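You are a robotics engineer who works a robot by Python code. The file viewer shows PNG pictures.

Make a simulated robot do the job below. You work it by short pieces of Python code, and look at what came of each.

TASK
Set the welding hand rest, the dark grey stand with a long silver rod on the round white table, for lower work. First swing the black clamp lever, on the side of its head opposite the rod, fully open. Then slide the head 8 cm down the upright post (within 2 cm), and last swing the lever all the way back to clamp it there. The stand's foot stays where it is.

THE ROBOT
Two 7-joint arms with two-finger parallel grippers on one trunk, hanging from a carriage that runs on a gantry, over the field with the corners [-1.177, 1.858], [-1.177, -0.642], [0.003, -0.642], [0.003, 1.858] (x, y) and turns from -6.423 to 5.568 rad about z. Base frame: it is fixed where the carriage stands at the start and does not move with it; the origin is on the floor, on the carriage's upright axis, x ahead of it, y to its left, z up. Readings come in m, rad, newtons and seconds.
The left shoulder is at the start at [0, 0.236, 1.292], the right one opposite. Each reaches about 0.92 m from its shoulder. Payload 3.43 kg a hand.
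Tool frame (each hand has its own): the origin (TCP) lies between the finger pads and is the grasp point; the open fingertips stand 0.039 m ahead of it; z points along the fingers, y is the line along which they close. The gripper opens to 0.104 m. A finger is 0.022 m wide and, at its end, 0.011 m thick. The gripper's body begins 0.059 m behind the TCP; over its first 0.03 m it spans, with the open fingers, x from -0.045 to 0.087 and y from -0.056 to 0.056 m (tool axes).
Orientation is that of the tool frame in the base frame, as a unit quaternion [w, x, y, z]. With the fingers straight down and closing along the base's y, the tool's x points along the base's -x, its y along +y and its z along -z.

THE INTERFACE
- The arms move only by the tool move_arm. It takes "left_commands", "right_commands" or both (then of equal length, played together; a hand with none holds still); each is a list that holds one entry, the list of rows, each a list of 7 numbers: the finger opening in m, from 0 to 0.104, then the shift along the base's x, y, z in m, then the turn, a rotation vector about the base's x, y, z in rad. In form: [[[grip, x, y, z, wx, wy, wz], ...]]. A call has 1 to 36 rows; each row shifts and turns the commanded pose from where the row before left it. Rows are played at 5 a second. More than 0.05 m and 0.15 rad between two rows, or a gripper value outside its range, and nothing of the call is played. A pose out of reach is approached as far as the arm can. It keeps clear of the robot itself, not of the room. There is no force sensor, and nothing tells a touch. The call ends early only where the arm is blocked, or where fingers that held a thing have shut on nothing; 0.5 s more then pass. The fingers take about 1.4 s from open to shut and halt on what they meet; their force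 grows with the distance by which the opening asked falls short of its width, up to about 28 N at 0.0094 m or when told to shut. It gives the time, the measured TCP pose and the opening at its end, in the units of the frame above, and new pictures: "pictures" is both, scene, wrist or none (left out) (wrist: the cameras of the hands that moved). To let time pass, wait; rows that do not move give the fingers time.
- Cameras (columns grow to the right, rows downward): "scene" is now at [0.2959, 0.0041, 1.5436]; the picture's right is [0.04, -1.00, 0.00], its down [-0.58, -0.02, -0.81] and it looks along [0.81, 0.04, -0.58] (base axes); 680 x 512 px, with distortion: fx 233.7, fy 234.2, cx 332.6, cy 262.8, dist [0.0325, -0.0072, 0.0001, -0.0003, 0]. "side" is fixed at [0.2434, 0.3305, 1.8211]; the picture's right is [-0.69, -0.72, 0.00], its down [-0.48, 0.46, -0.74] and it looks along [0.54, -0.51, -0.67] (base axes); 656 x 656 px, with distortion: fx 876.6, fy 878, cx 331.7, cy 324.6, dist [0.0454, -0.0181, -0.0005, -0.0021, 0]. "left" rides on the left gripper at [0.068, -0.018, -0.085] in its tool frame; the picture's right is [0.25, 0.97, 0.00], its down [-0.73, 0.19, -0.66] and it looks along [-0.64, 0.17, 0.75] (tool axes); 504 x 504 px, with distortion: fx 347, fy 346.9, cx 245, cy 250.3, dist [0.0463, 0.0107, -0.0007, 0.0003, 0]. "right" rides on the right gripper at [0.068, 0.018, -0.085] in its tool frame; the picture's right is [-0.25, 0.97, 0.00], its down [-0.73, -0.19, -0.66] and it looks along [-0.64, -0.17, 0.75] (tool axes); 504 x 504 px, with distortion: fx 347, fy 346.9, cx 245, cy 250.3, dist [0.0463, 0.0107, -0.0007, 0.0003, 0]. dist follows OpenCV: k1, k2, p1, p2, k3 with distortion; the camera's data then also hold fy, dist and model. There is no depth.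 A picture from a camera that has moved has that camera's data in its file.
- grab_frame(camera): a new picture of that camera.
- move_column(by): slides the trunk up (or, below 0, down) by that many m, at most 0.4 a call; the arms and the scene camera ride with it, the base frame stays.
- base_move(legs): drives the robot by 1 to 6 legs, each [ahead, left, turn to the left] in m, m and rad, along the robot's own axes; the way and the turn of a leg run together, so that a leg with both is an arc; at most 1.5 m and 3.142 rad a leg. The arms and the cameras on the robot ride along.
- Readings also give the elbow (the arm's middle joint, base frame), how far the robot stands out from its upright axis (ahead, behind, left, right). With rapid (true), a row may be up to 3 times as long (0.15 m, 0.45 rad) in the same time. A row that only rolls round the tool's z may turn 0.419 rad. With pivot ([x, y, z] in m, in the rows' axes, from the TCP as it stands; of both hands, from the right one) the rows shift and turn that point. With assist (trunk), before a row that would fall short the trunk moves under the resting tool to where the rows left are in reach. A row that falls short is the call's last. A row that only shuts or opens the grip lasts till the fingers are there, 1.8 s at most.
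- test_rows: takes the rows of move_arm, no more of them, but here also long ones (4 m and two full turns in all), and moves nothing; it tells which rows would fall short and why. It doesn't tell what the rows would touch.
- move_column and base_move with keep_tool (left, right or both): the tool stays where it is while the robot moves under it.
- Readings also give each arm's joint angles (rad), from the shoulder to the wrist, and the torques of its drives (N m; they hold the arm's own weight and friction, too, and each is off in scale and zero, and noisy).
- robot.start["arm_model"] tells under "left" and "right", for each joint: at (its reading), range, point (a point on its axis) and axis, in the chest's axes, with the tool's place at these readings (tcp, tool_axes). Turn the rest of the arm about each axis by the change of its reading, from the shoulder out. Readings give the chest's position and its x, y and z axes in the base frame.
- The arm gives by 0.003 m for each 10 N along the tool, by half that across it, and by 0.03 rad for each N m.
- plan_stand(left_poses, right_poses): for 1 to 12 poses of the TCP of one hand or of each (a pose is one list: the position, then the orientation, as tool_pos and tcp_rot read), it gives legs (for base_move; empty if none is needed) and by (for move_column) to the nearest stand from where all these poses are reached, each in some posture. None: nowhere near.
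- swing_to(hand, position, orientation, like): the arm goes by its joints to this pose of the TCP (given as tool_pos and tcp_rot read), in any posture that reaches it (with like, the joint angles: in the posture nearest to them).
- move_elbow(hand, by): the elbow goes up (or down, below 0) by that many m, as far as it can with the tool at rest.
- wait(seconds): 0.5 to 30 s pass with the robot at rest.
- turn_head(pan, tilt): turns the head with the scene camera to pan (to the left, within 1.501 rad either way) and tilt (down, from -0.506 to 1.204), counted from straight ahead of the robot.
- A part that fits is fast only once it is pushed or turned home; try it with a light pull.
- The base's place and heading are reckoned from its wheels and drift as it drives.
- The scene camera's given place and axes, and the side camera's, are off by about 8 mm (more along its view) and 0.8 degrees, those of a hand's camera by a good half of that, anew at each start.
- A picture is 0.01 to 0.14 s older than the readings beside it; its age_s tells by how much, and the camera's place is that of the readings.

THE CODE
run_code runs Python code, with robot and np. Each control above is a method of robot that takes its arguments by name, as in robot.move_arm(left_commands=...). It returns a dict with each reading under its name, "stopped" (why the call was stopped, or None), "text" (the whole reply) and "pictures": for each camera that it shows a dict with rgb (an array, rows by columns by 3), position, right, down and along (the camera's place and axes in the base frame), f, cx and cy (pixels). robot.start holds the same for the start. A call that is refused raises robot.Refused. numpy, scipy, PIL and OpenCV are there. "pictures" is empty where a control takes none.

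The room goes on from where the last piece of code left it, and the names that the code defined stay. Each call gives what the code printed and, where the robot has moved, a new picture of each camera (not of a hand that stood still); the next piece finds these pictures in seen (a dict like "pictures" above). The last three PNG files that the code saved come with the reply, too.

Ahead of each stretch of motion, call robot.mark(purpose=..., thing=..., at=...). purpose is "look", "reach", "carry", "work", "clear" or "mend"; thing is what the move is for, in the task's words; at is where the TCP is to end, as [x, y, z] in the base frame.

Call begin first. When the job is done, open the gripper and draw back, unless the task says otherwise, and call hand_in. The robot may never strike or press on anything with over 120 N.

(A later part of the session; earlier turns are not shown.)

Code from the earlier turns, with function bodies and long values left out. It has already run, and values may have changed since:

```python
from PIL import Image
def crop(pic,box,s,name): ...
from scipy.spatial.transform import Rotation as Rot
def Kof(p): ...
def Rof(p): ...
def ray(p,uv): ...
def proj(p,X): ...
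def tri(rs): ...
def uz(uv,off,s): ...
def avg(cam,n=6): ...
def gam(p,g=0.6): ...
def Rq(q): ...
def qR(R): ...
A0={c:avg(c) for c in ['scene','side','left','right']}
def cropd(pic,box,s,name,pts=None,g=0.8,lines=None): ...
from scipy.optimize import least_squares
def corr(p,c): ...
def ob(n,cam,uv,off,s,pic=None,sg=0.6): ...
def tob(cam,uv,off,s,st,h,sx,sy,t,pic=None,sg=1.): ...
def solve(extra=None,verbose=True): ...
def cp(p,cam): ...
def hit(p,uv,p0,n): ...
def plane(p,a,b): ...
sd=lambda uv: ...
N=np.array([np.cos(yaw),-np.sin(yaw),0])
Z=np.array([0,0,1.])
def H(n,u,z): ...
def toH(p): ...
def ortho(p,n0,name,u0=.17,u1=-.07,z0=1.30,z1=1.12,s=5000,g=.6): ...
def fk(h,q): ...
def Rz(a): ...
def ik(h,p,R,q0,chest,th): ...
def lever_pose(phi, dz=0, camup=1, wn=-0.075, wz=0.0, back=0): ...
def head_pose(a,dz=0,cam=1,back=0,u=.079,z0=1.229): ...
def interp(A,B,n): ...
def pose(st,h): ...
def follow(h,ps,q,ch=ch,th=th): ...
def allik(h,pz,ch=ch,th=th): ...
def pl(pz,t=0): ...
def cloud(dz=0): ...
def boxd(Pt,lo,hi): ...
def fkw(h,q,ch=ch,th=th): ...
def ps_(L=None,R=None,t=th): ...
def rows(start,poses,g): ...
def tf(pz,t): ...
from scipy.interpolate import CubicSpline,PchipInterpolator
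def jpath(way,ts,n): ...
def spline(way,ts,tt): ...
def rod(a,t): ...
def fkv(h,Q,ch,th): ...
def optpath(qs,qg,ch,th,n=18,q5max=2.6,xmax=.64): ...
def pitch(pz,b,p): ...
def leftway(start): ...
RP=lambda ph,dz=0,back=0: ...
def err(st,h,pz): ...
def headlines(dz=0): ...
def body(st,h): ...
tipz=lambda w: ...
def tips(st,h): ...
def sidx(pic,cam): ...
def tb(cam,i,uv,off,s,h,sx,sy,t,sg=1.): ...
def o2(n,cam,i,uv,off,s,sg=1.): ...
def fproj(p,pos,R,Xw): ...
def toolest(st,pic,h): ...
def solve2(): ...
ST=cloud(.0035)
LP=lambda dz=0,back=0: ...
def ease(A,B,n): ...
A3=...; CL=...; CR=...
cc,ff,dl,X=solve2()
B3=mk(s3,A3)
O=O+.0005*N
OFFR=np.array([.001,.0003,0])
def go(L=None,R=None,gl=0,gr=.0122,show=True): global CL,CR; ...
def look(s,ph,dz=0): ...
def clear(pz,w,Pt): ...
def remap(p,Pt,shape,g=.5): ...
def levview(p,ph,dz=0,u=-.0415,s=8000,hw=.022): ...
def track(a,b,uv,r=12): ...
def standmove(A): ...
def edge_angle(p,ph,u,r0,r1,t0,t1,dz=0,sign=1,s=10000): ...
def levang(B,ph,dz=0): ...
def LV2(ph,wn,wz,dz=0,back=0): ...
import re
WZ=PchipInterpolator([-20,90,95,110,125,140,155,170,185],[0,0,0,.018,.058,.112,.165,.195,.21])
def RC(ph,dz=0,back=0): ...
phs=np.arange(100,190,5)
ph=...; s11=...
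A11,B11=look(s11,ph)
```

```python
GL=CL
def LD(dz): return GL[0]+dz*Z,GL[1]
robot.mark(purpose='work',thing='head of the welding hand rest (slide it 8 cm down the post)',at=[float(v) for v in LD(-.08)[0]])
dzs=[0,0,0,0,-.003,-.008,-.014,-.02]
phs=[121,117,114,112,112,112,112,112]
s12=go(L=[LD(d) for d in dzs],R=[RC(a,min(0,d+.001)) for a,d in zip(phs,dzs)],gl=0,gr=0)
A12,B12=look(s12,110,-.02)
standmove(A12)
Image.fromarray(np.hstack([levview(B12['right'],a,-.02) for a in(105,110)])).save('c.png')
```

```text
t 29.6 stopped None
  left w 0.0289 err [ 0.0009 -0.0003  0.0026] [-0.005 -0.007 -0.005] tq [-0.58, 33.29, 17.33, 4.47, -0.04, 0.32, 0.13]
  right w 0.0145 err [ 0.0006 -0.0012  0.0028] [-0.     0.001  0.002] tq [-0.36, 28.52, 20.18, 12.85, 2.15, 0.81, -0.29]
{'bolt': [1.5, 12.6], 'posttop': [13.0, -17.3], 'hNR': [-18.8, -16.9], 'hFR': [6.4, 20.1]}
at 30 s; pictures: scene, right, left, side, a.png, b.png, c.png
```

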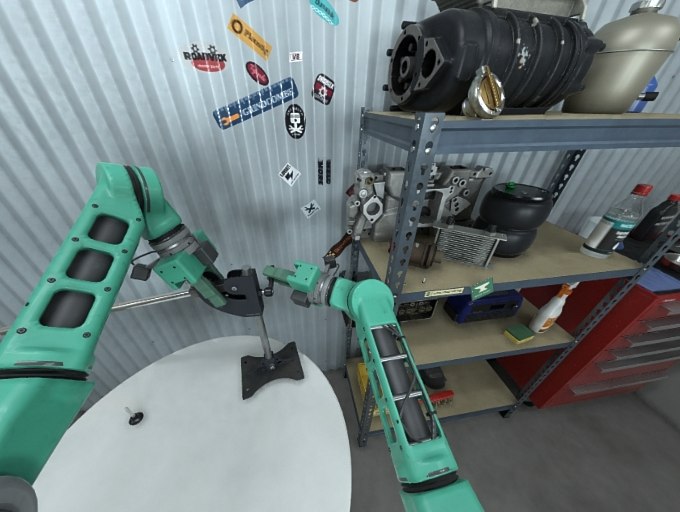

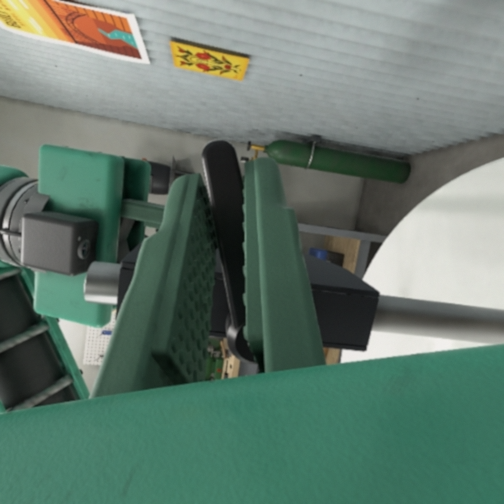

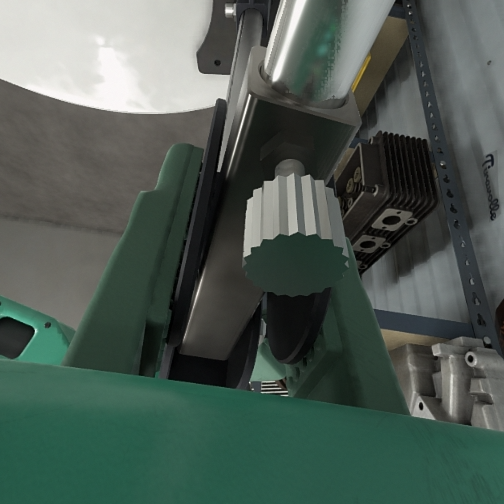

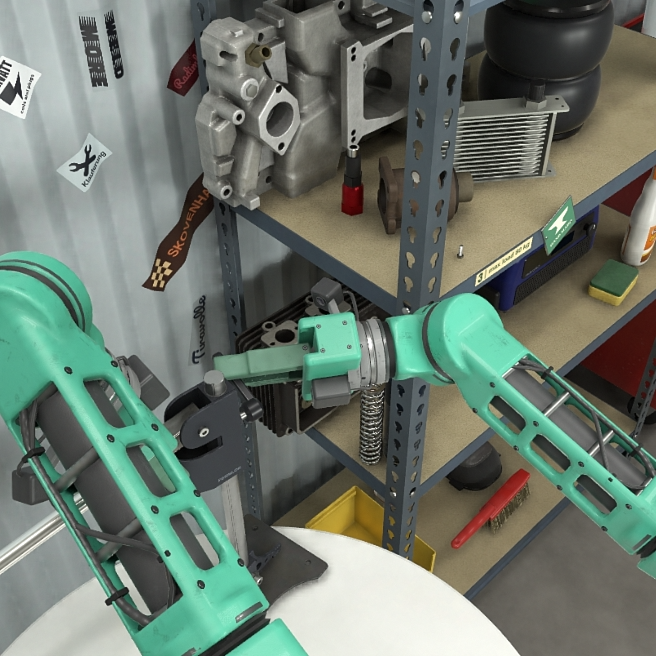

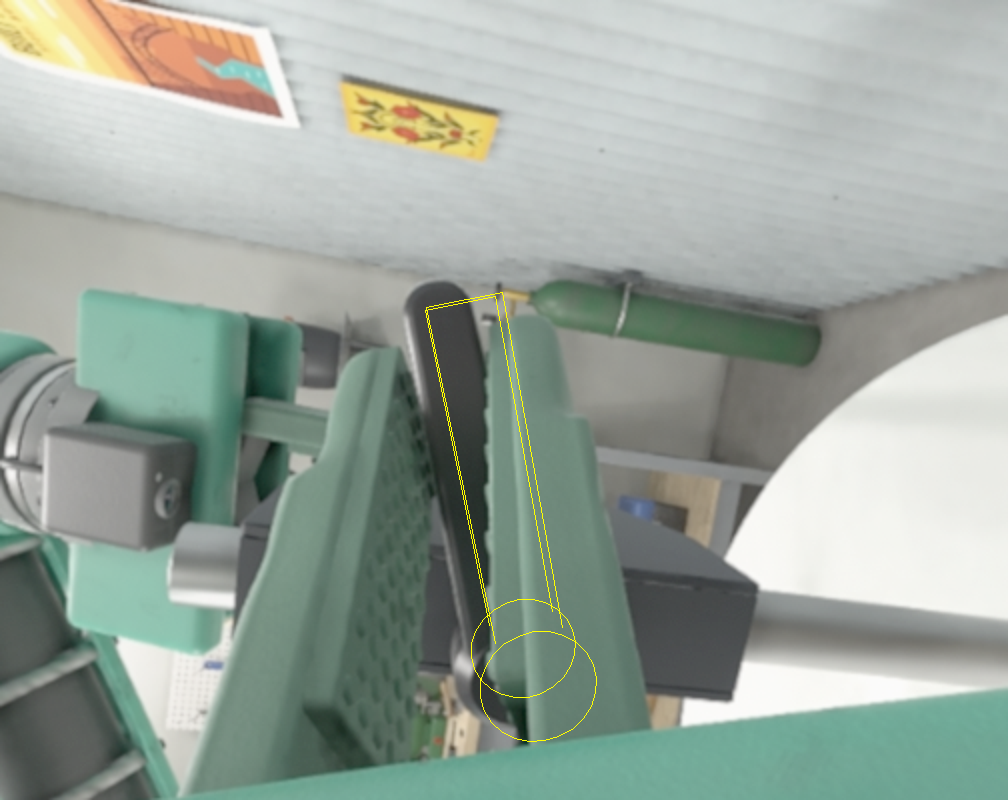

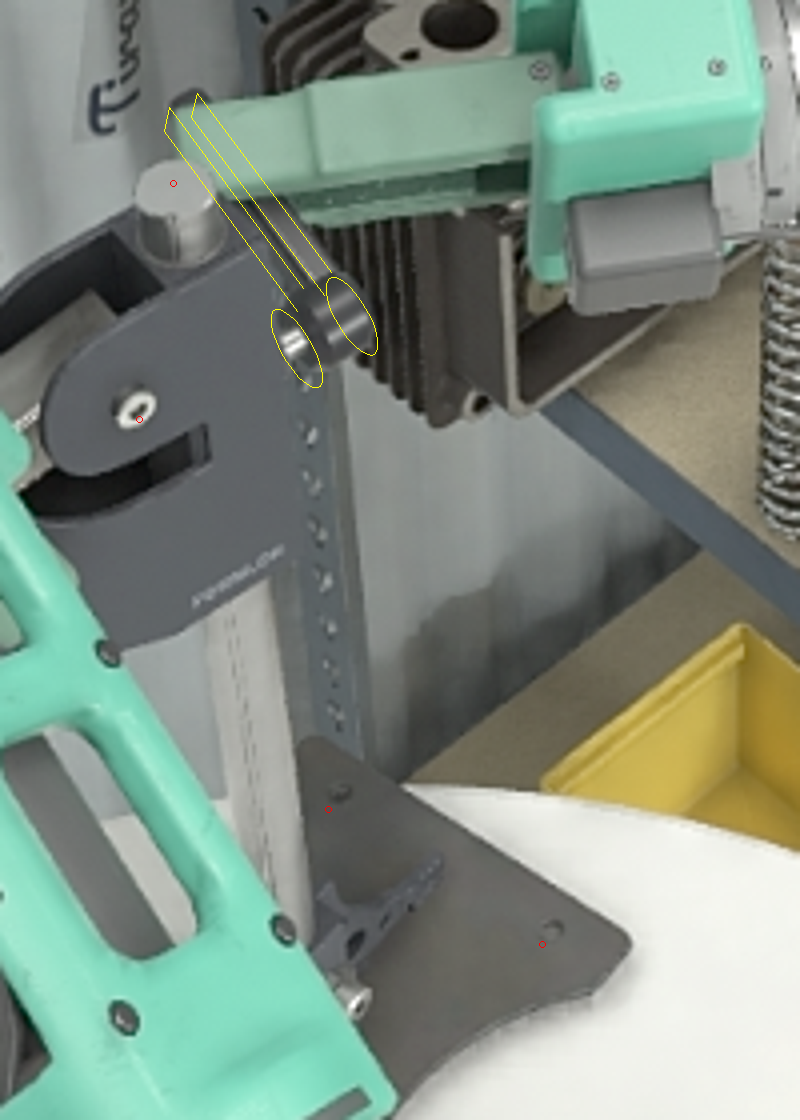

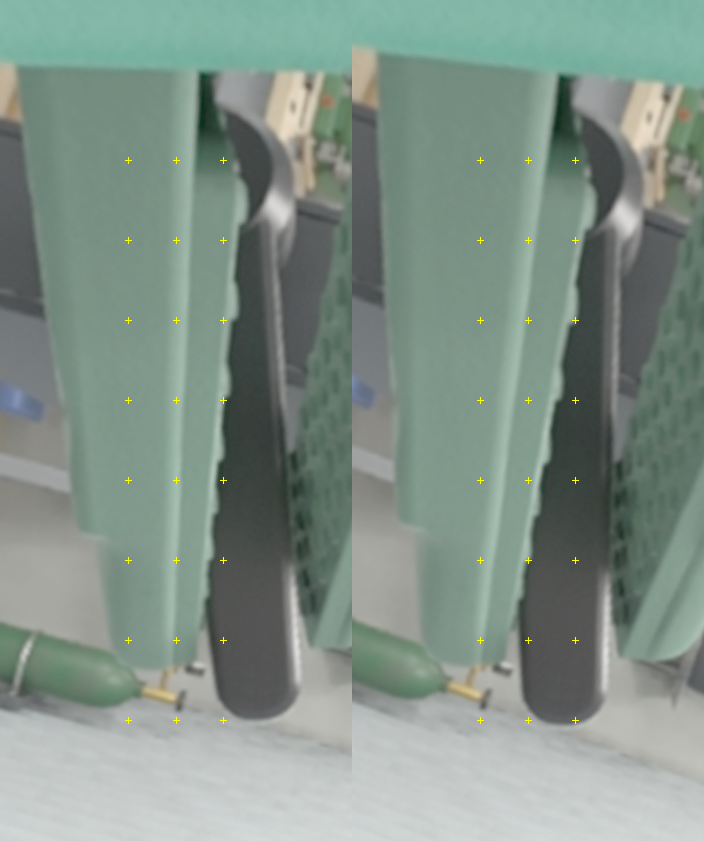

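```python
B0={c:cp(A0[c],c) for c in('scene','side')}
def two(pa,pb,box,s,name,g=.7):
    ims=[]
    for p in(pa,pb):
        im=Image.fromarray(gam(p,g)).crop(box);ims.append(np.array(im.resize((im.width*s,im.height*s),Image.BICUBIC)))
    Image.fromarray(np.hstack(ims)).save(name)
two(A3['scene'],A12['scene'],(232,335,312,407),8,'a.png')
two(A3['side'],A12['side'],(225,500,335,610),6,'b.png')
def post_line(p,zs,dz=0):
    # lateral offset of the post's two edges, seen from this camera
    v=O-p['position'];v[2]=0;v/=np.linalg.norm(v);t=np.cross(Z,v);ts=np.arange(-.025,.025,.0002)
    tt,zz=np.meshgrid(ts,zs);return remap(p,O+tt.reshape(-1,1)*t+zz.reshape(-1,1)*Z,tt.shape,g=.8)
zs=np.arange(1.29,.92,-.0004)
im=np.hstack([post_line(p,zs) for p in(B3['scene'],B12['scene'],B0['side'],B12['side'])])
for k in range(4): im[::4,k*250+80]=im[::4,k*250+170]=(255,255,0)
Image.fromarray(im).save('c.png')
```

```text
at 30 s; pictures: a.png, b.png, c.png
```

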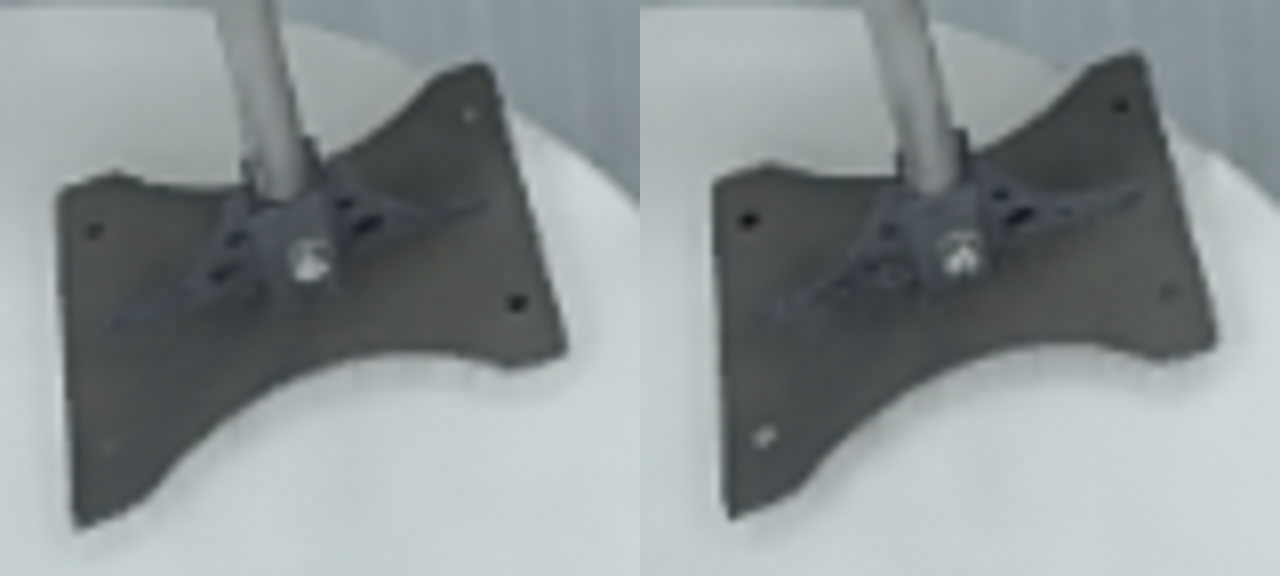

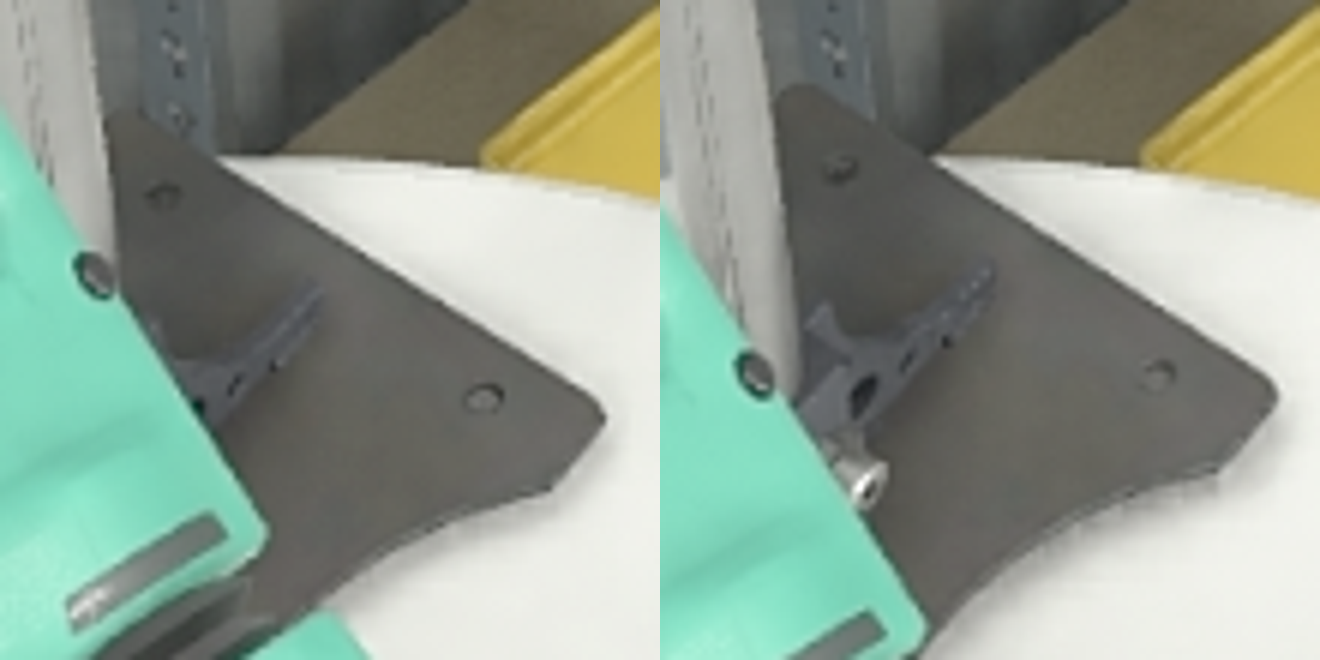

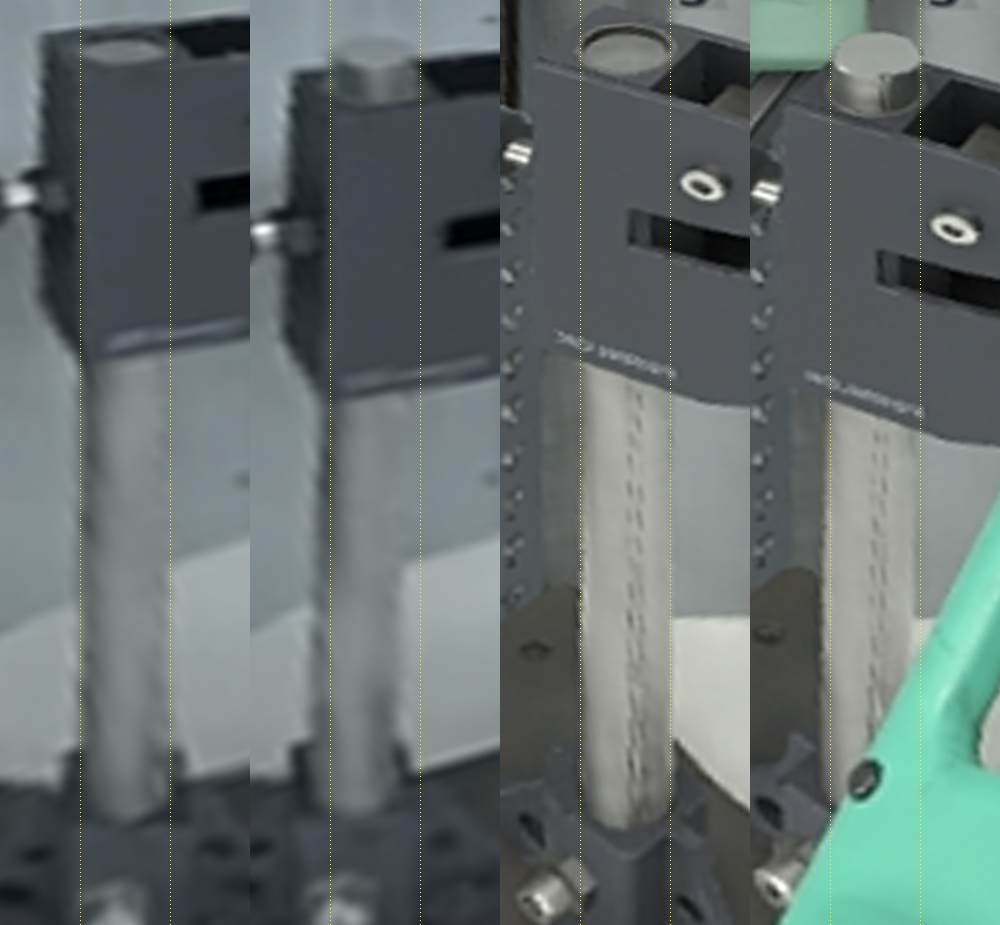

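```python
Fs={'hFL':((94,232),(750-640,220)),'hNL':((109,446),(764-640,436)),'hFR':((470,114),(1121-640,106)),'hNR':((517,303),(1168-640,293))}
Fd={'hFR':((163,194),(840-660,168)),'hNR':((485,398),(1157-660,374))}
def fitstand(obsl):
    base=H(0,0,.922)
    def r(x):
        R=Rot.from_rotvec(x[3:]).as_matrix();out=[]
        for Xw,pa,pb,ua,ub,sg in obsl: out+=list(((proj(pb,base+x[:3]+R@(Xw-base))[0]-proj(pa,Xw)[0])-(np.array(ub)-ua))/sg)
        return out
    s=least_squares(r,np.zeros(6));return s.x,s.fun
ol=[(X[k],B3['scene'],B12['scene'],uz(a,(232,335),8),uz(b,(232,335),8),.3) for k,(a,b) in Fs.items()]+[(X[k],B3['side'],B12['side'],uz(a,(225,500),6),uz(b,(225,500),6),.3) for k,(a,b) in Fd.items()]
ol.append((X['posttop'],B3['side'],B12['side'],(0,0),(0,0),.7))
x,f=fitstand(ol);print(x,np.round(f,1))
```

```text
[ 0.0025 -0.0049  0.0008 -0.0149 -0.0086 -0.0149] [-0.1  1.  -0.5  0.1  1.1  0.2  0.2  1.4 -0.7 -1.1 -0.1  0.2 -0.1 -0.2]
at 30 s; pictures: none, as the robot has not moved
```

```python
SHF=np.array([.0025,-.0045,0])
def sh(pz,k=1): return pz[0]+k*SHF,pz[1]
t=np.arange(1,11)/10;t=t-.6*np.sin(2*np.pi*t)/(2*np.pi);dzs=-.02-.062*t;ks=np.minimum(1,2*t)
robot.mark(purpose='work',thing='head of the welding hand rest (slide it 8 cm down the post)',at=[float(v) for v in sh(LD(-.082))[0]])
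s13=go(L=[sh(LD(d),k) for d,k in zip(dzs,ks)],R=[sh(RC(112,d+.001),k) for d,k in zip(dzs,ks)],gl=0,gr=0)
A13,B13=look(s13,110,-.08)
im=np.hstack([post_line(p,zs) for p in(B3['scene'],B13['scene'],B0['side'],B13['side'])])
for k in range(4): im[::4,k*250+80]=im[::4,k*250+170]=(255,255,0)
Image.fromarray(im).save('c.png')
```

```text
Traceback (most recent call last):
  File "code41", line 6, in <module>
    s13=go(L=[sh(LD(d),k) for d,k in zip(dzs,ks)],R=[sh(RC(112,d+.001),k) for d,k in zip(dzs,ks)],gl=0,gr=0)
  File "code26", line 17, in go
    assert t['text']=='every row is in reach',t['text']
           ^^^^^^^^^^^^^^^^^^^^^^^^^^^^^^^^^^
AssertionError: right hand would fall short: row 6, 7, 9 (row 6: joint 7 at its end (1 is at the shoulder); short by 0.008 m and 0.0 rad; another posture of the arm reaches the last pose; with assist the robot looks for a place from which the rows are in reach)
at 30 s; pictures: scene, side
```

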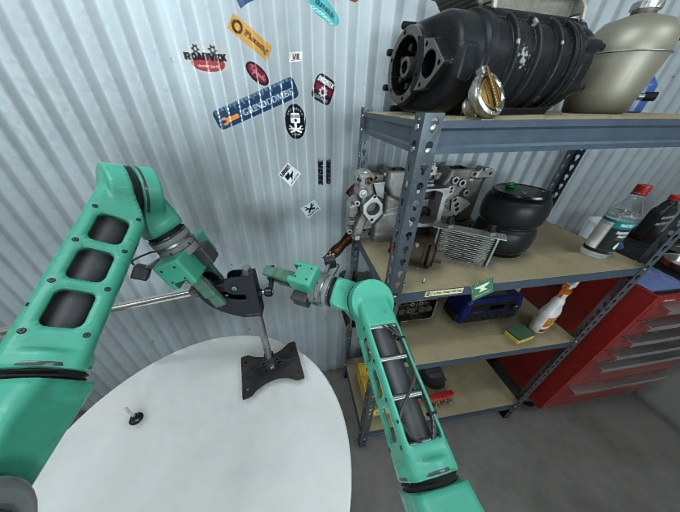

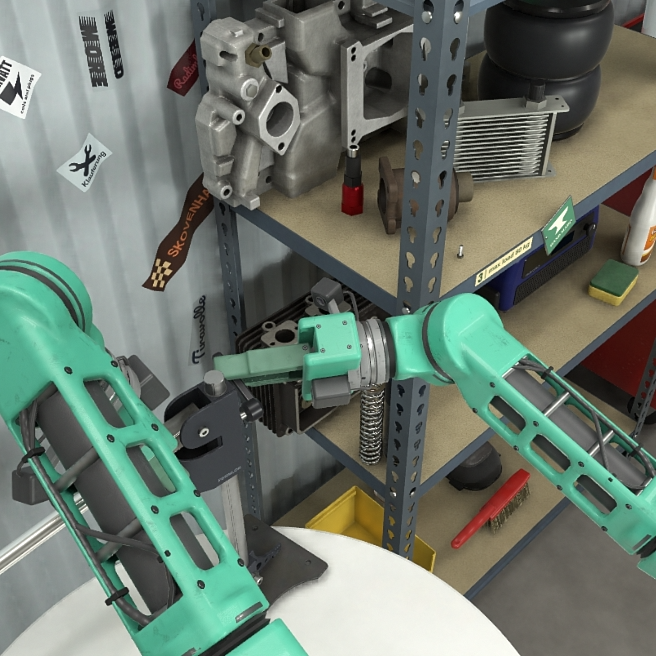

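```python
wz0=float(WZ(112))
for wz1 in(.04,.05,.06):
    Rr=[sh(LV2(112-s,-.07,wz0+(wz1-wz0)*s,d+.001),k) for d,k,s in zip(dzs,ks,t)]
    tx=robot.test_rows(right_commands=[rows(CR,Rr,0)])['text'];print(wz1,tx)
    if tx=='every row is in reach': break
s13=go(L=[sh(LD(d),k) for d,k in zip(dzs,ks)],R=Rr,gl=0,gr=0);print(s13['right_joint angles'])
A13,B13=look(s13,110,-.08)
im=np.hstack([post_line(p,zs) for p in(B3['scene'],B13['scene'],B0['side'],B13['side'])])
for k in range(4): im[::4,k*250+80]=im[::4,k*250+170]=(255,255,0)
Image.fromarray(im).save('c.png')
```

```text
0.04 every row is in reach
t 32.0 stopped None
  left w 0.0289 err [0.     0.     0.0021] [ 0.008  0.    -0.004] tq [1.93, 33.29, 18.54, 4.94, 0.05, -0.21, 0.16]
  right w 0.0148 err [-0.0011 -0.0001 -0.0009] [ 0.01  -0.002  0.003] tq [2.28, 27.84, 19.94, 13.16, 1.66, 0.82, -0.16]
[-0.271, 1.093, -0.152, 0.808, 1.634, -1.134, -3.007]
at 32 s; pictures: scene, right, left, side, a.png, b.png, c.png
```

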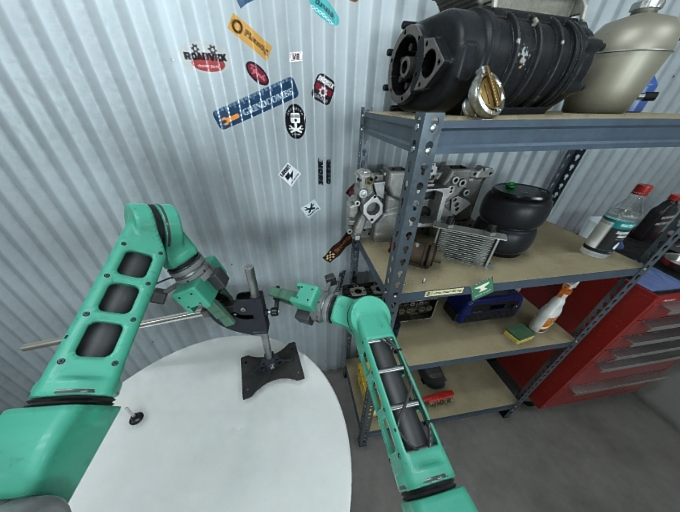

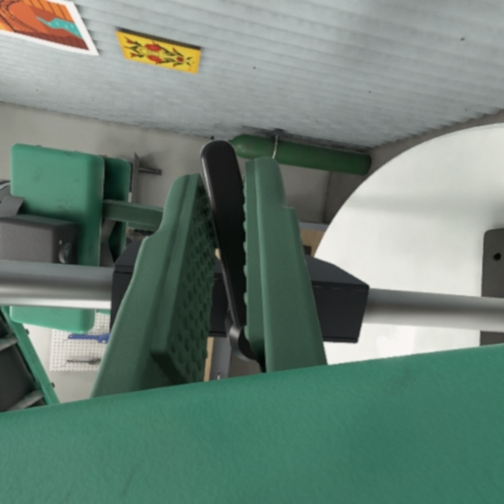

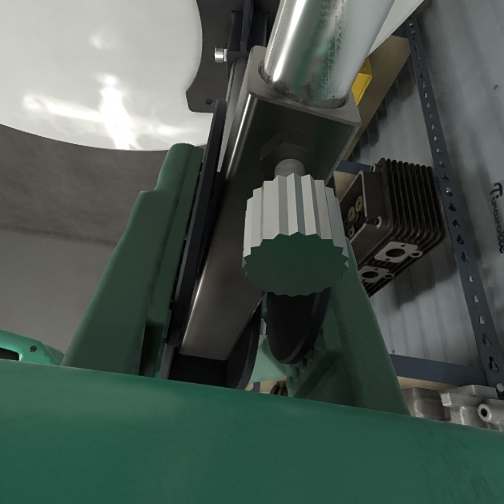

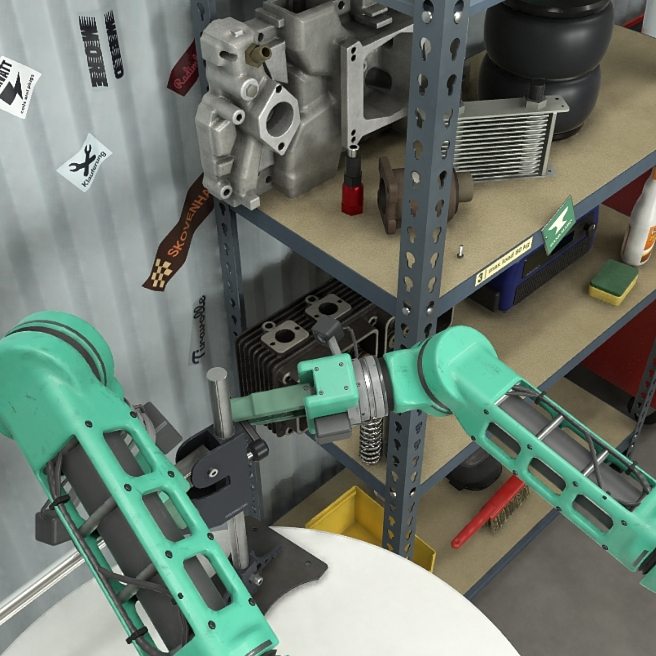

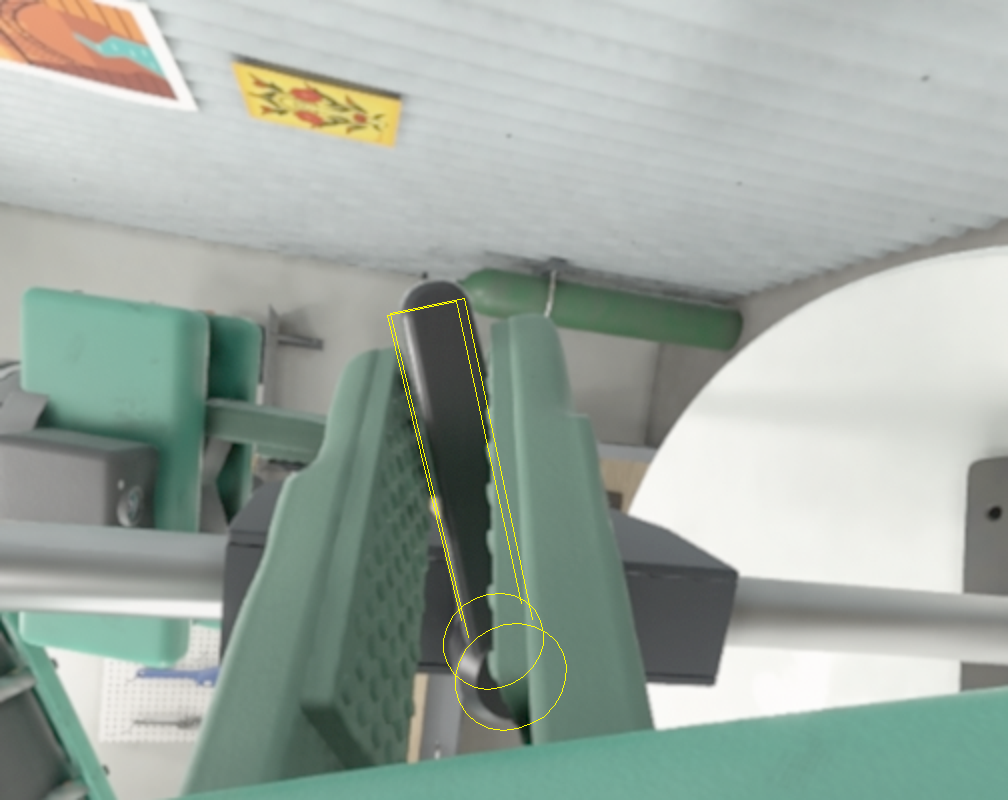

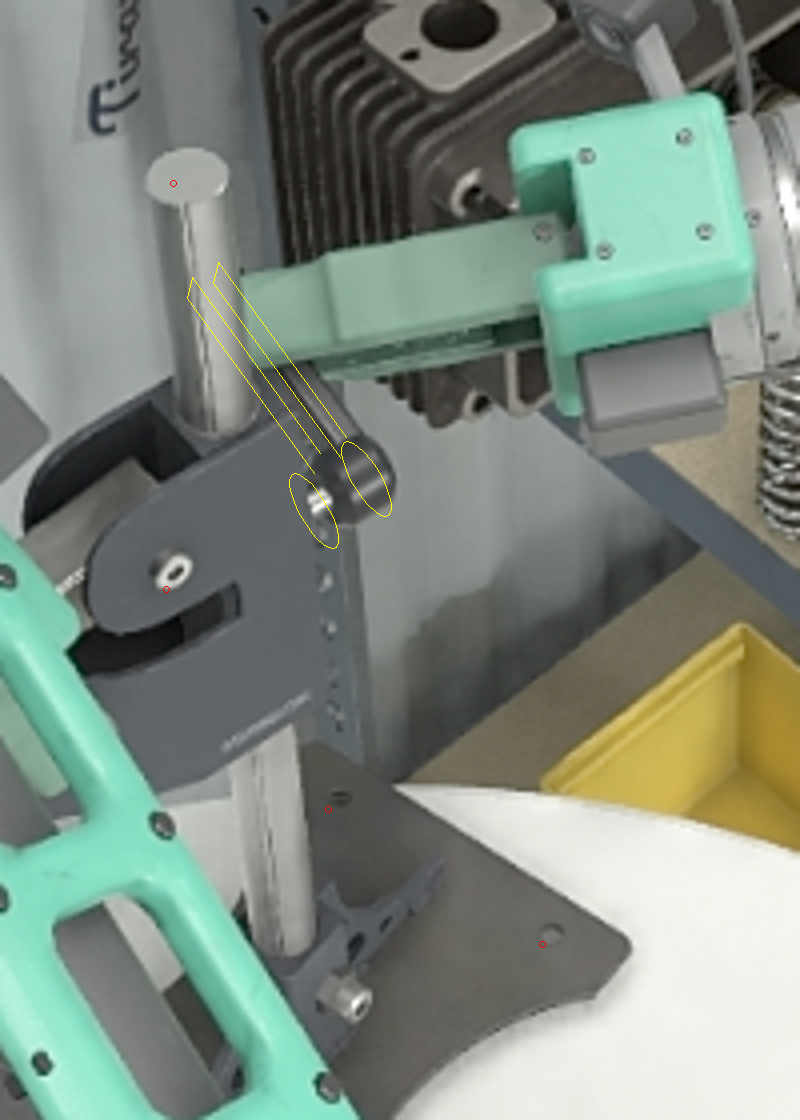

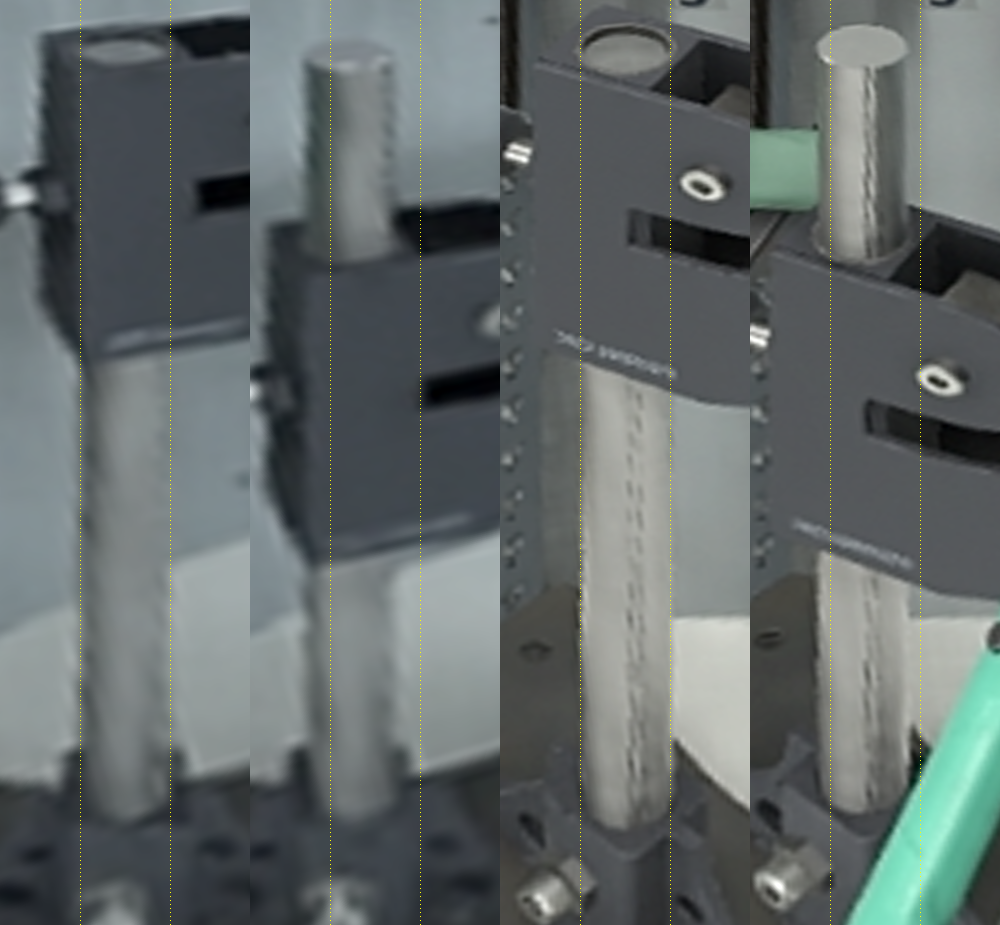

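```python
O0=O.copy();O=O0+SHF;DZ=-.080
def RK(ph,back=0): return LV2(ph,-.07,float(np.interp(ph,[60,111],[0,wz1])),DZ,back)
phs=[108,103,97,90,83,76,69,62,55,48,41,34,28,22,17,12,8,4,1,-2,-4]
robot.mark(purpose='work',thing='black clamp lever (swing it all the way back)',at=[float(v) for v in RK(0)[0]])
s14=go(R=[RK(a) for a in phs],gr=0)
A14,B14=look(s14,0,DZ)
Image.fromarray(np.hstack([levview(B14['right'],a,DZ) for a in(0,5)])).save('c.png')
print('lever',*edge_angle(B14['right'],2,-.0415,.012,.062,-.004,.012,DZ),'post',*edge_angle(B14['right'],0,0,.075,.105,-.002,.02,DZ))
```

```text
t 36.8 stopped None
  left w 0.0292 err [-0.0012  0.0001  0.0017] [ 0.008  0.002 -0.028] tq [1.09, 37.23, 20.89, 6.21, 0.52, -0.47, 0.68]
  right w 0.0176 err [-0.     -0.0018 -0.001 ] [-0.011 -0.016 -0.009] tq [-1.46, 26.11, 19.87, 12.36, 3.43, -0.15, 0.54]
lever 3.79 0.0015 55 0.012 0.039 0.022 post -0.15 0.0061 55 0.075 0.104 0.017
at 37 s; pictures: scene, right, side, a.png, b.png, c.png
```

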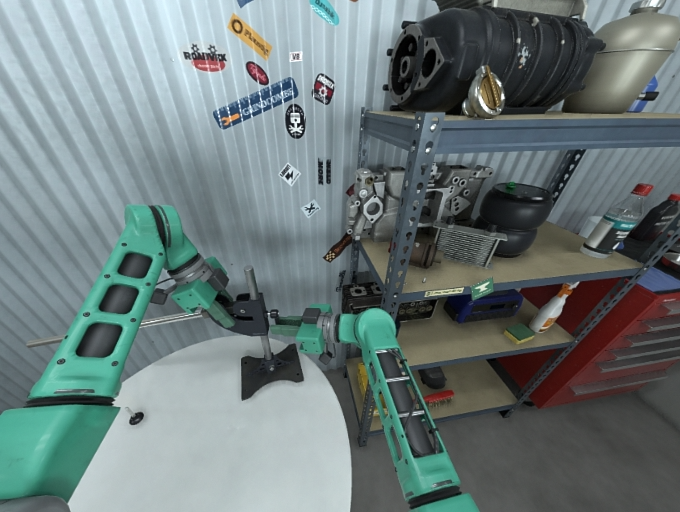

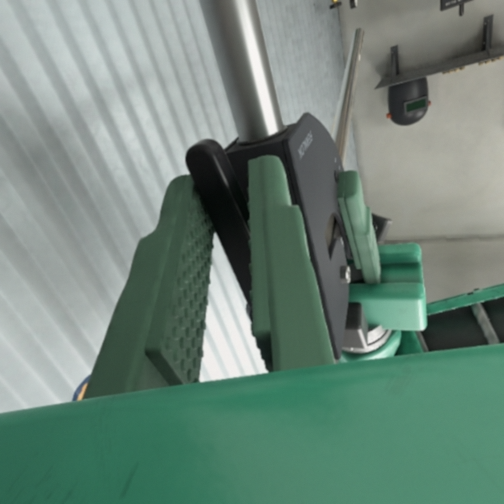

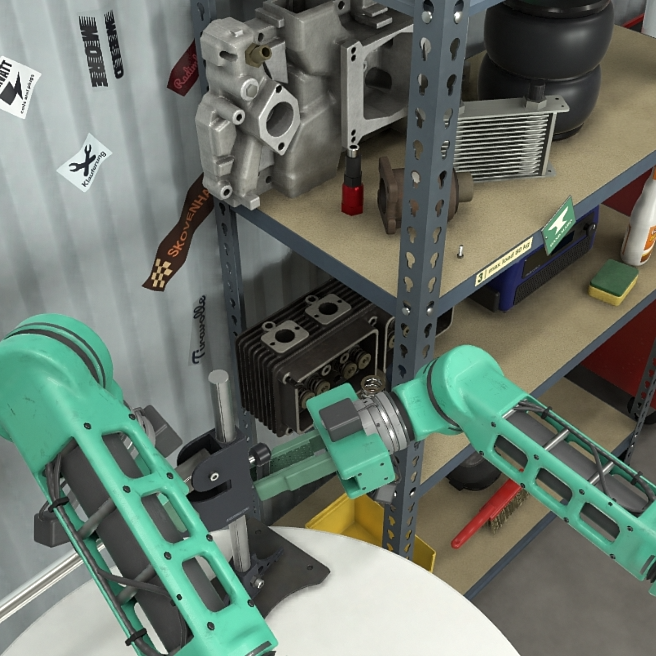

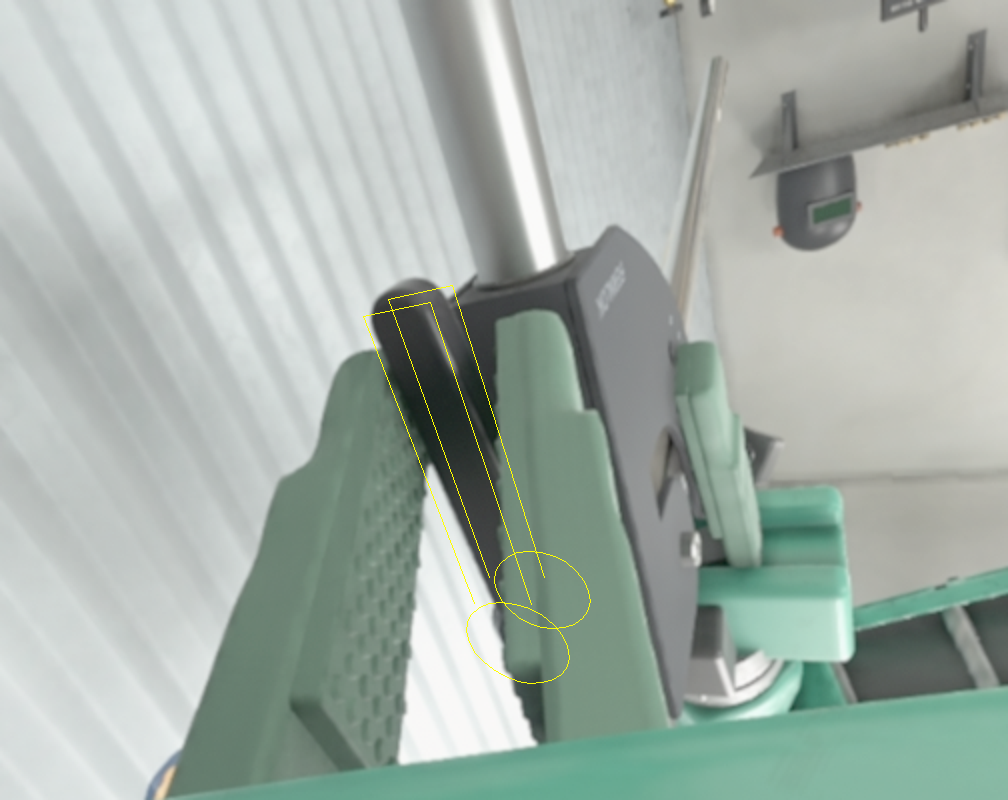

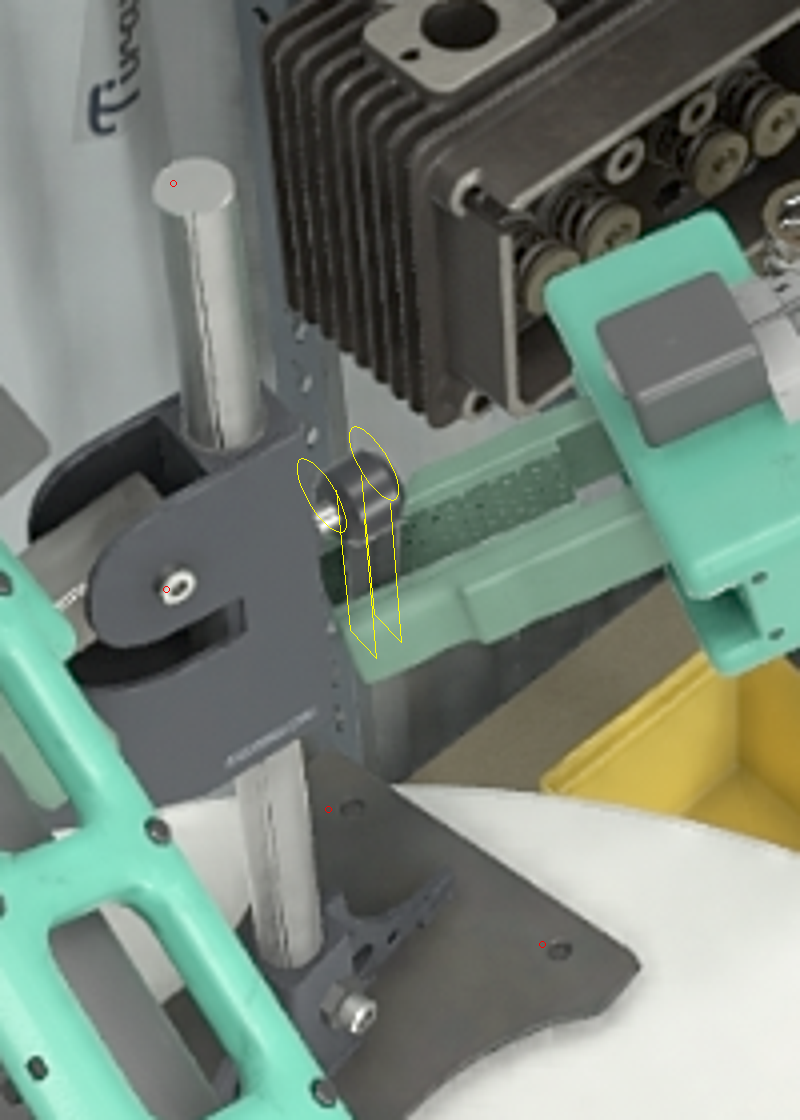

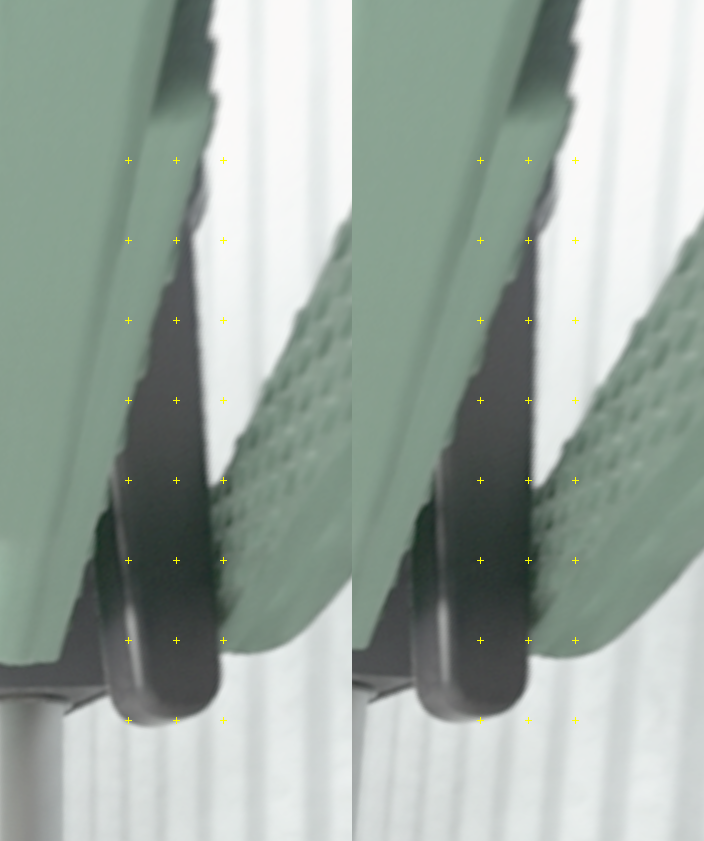

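```python
def RK2(a,back=0):
    p,R=RK(a,back);return p+N*np.interp(a,[-13,-4],[.001,0]),R
s15=go(R=[RK2(a) for a in(-6,-8.5,-11,-12.5)],gr=0)
A15,B15=look(s15,0,DZ)
Image.fromarray(np.hstack([levview(B15['right'],a,DZ) for a in(0,5)])).save('c.png')
print('lever',*edge_angle(B15['right'],0,-.0415,.012,.062,-.006,.012,DZ),'post',*edge_angle(B15['right'],0,0,.075,.105,-.002,.02,DZ))
```

```text
t 38.0 stopped None
  left w 0.0292 err [-0.0014  0.0002  0.0017] [ 0.006  0.002 -0.031] tq [0.43, 37.26, 21.27, 6.52, 0.63, -0.56, 0.64]
  right w 0.0184 err [-0.0003 -0.0025 -0.0012] [-0.014 -0.022 -0.008] tq [-4.06, 27.71, 20.91, 13.64, 3.62, -0.09, 0.7]
lever -1.92 0.0004 59 0.012 0.041 0.02 post -0.1 0.005 60 0.075 0.105 0.015
at 38 s; pictures: scene, right, side, a.png, b.png, c.png
```

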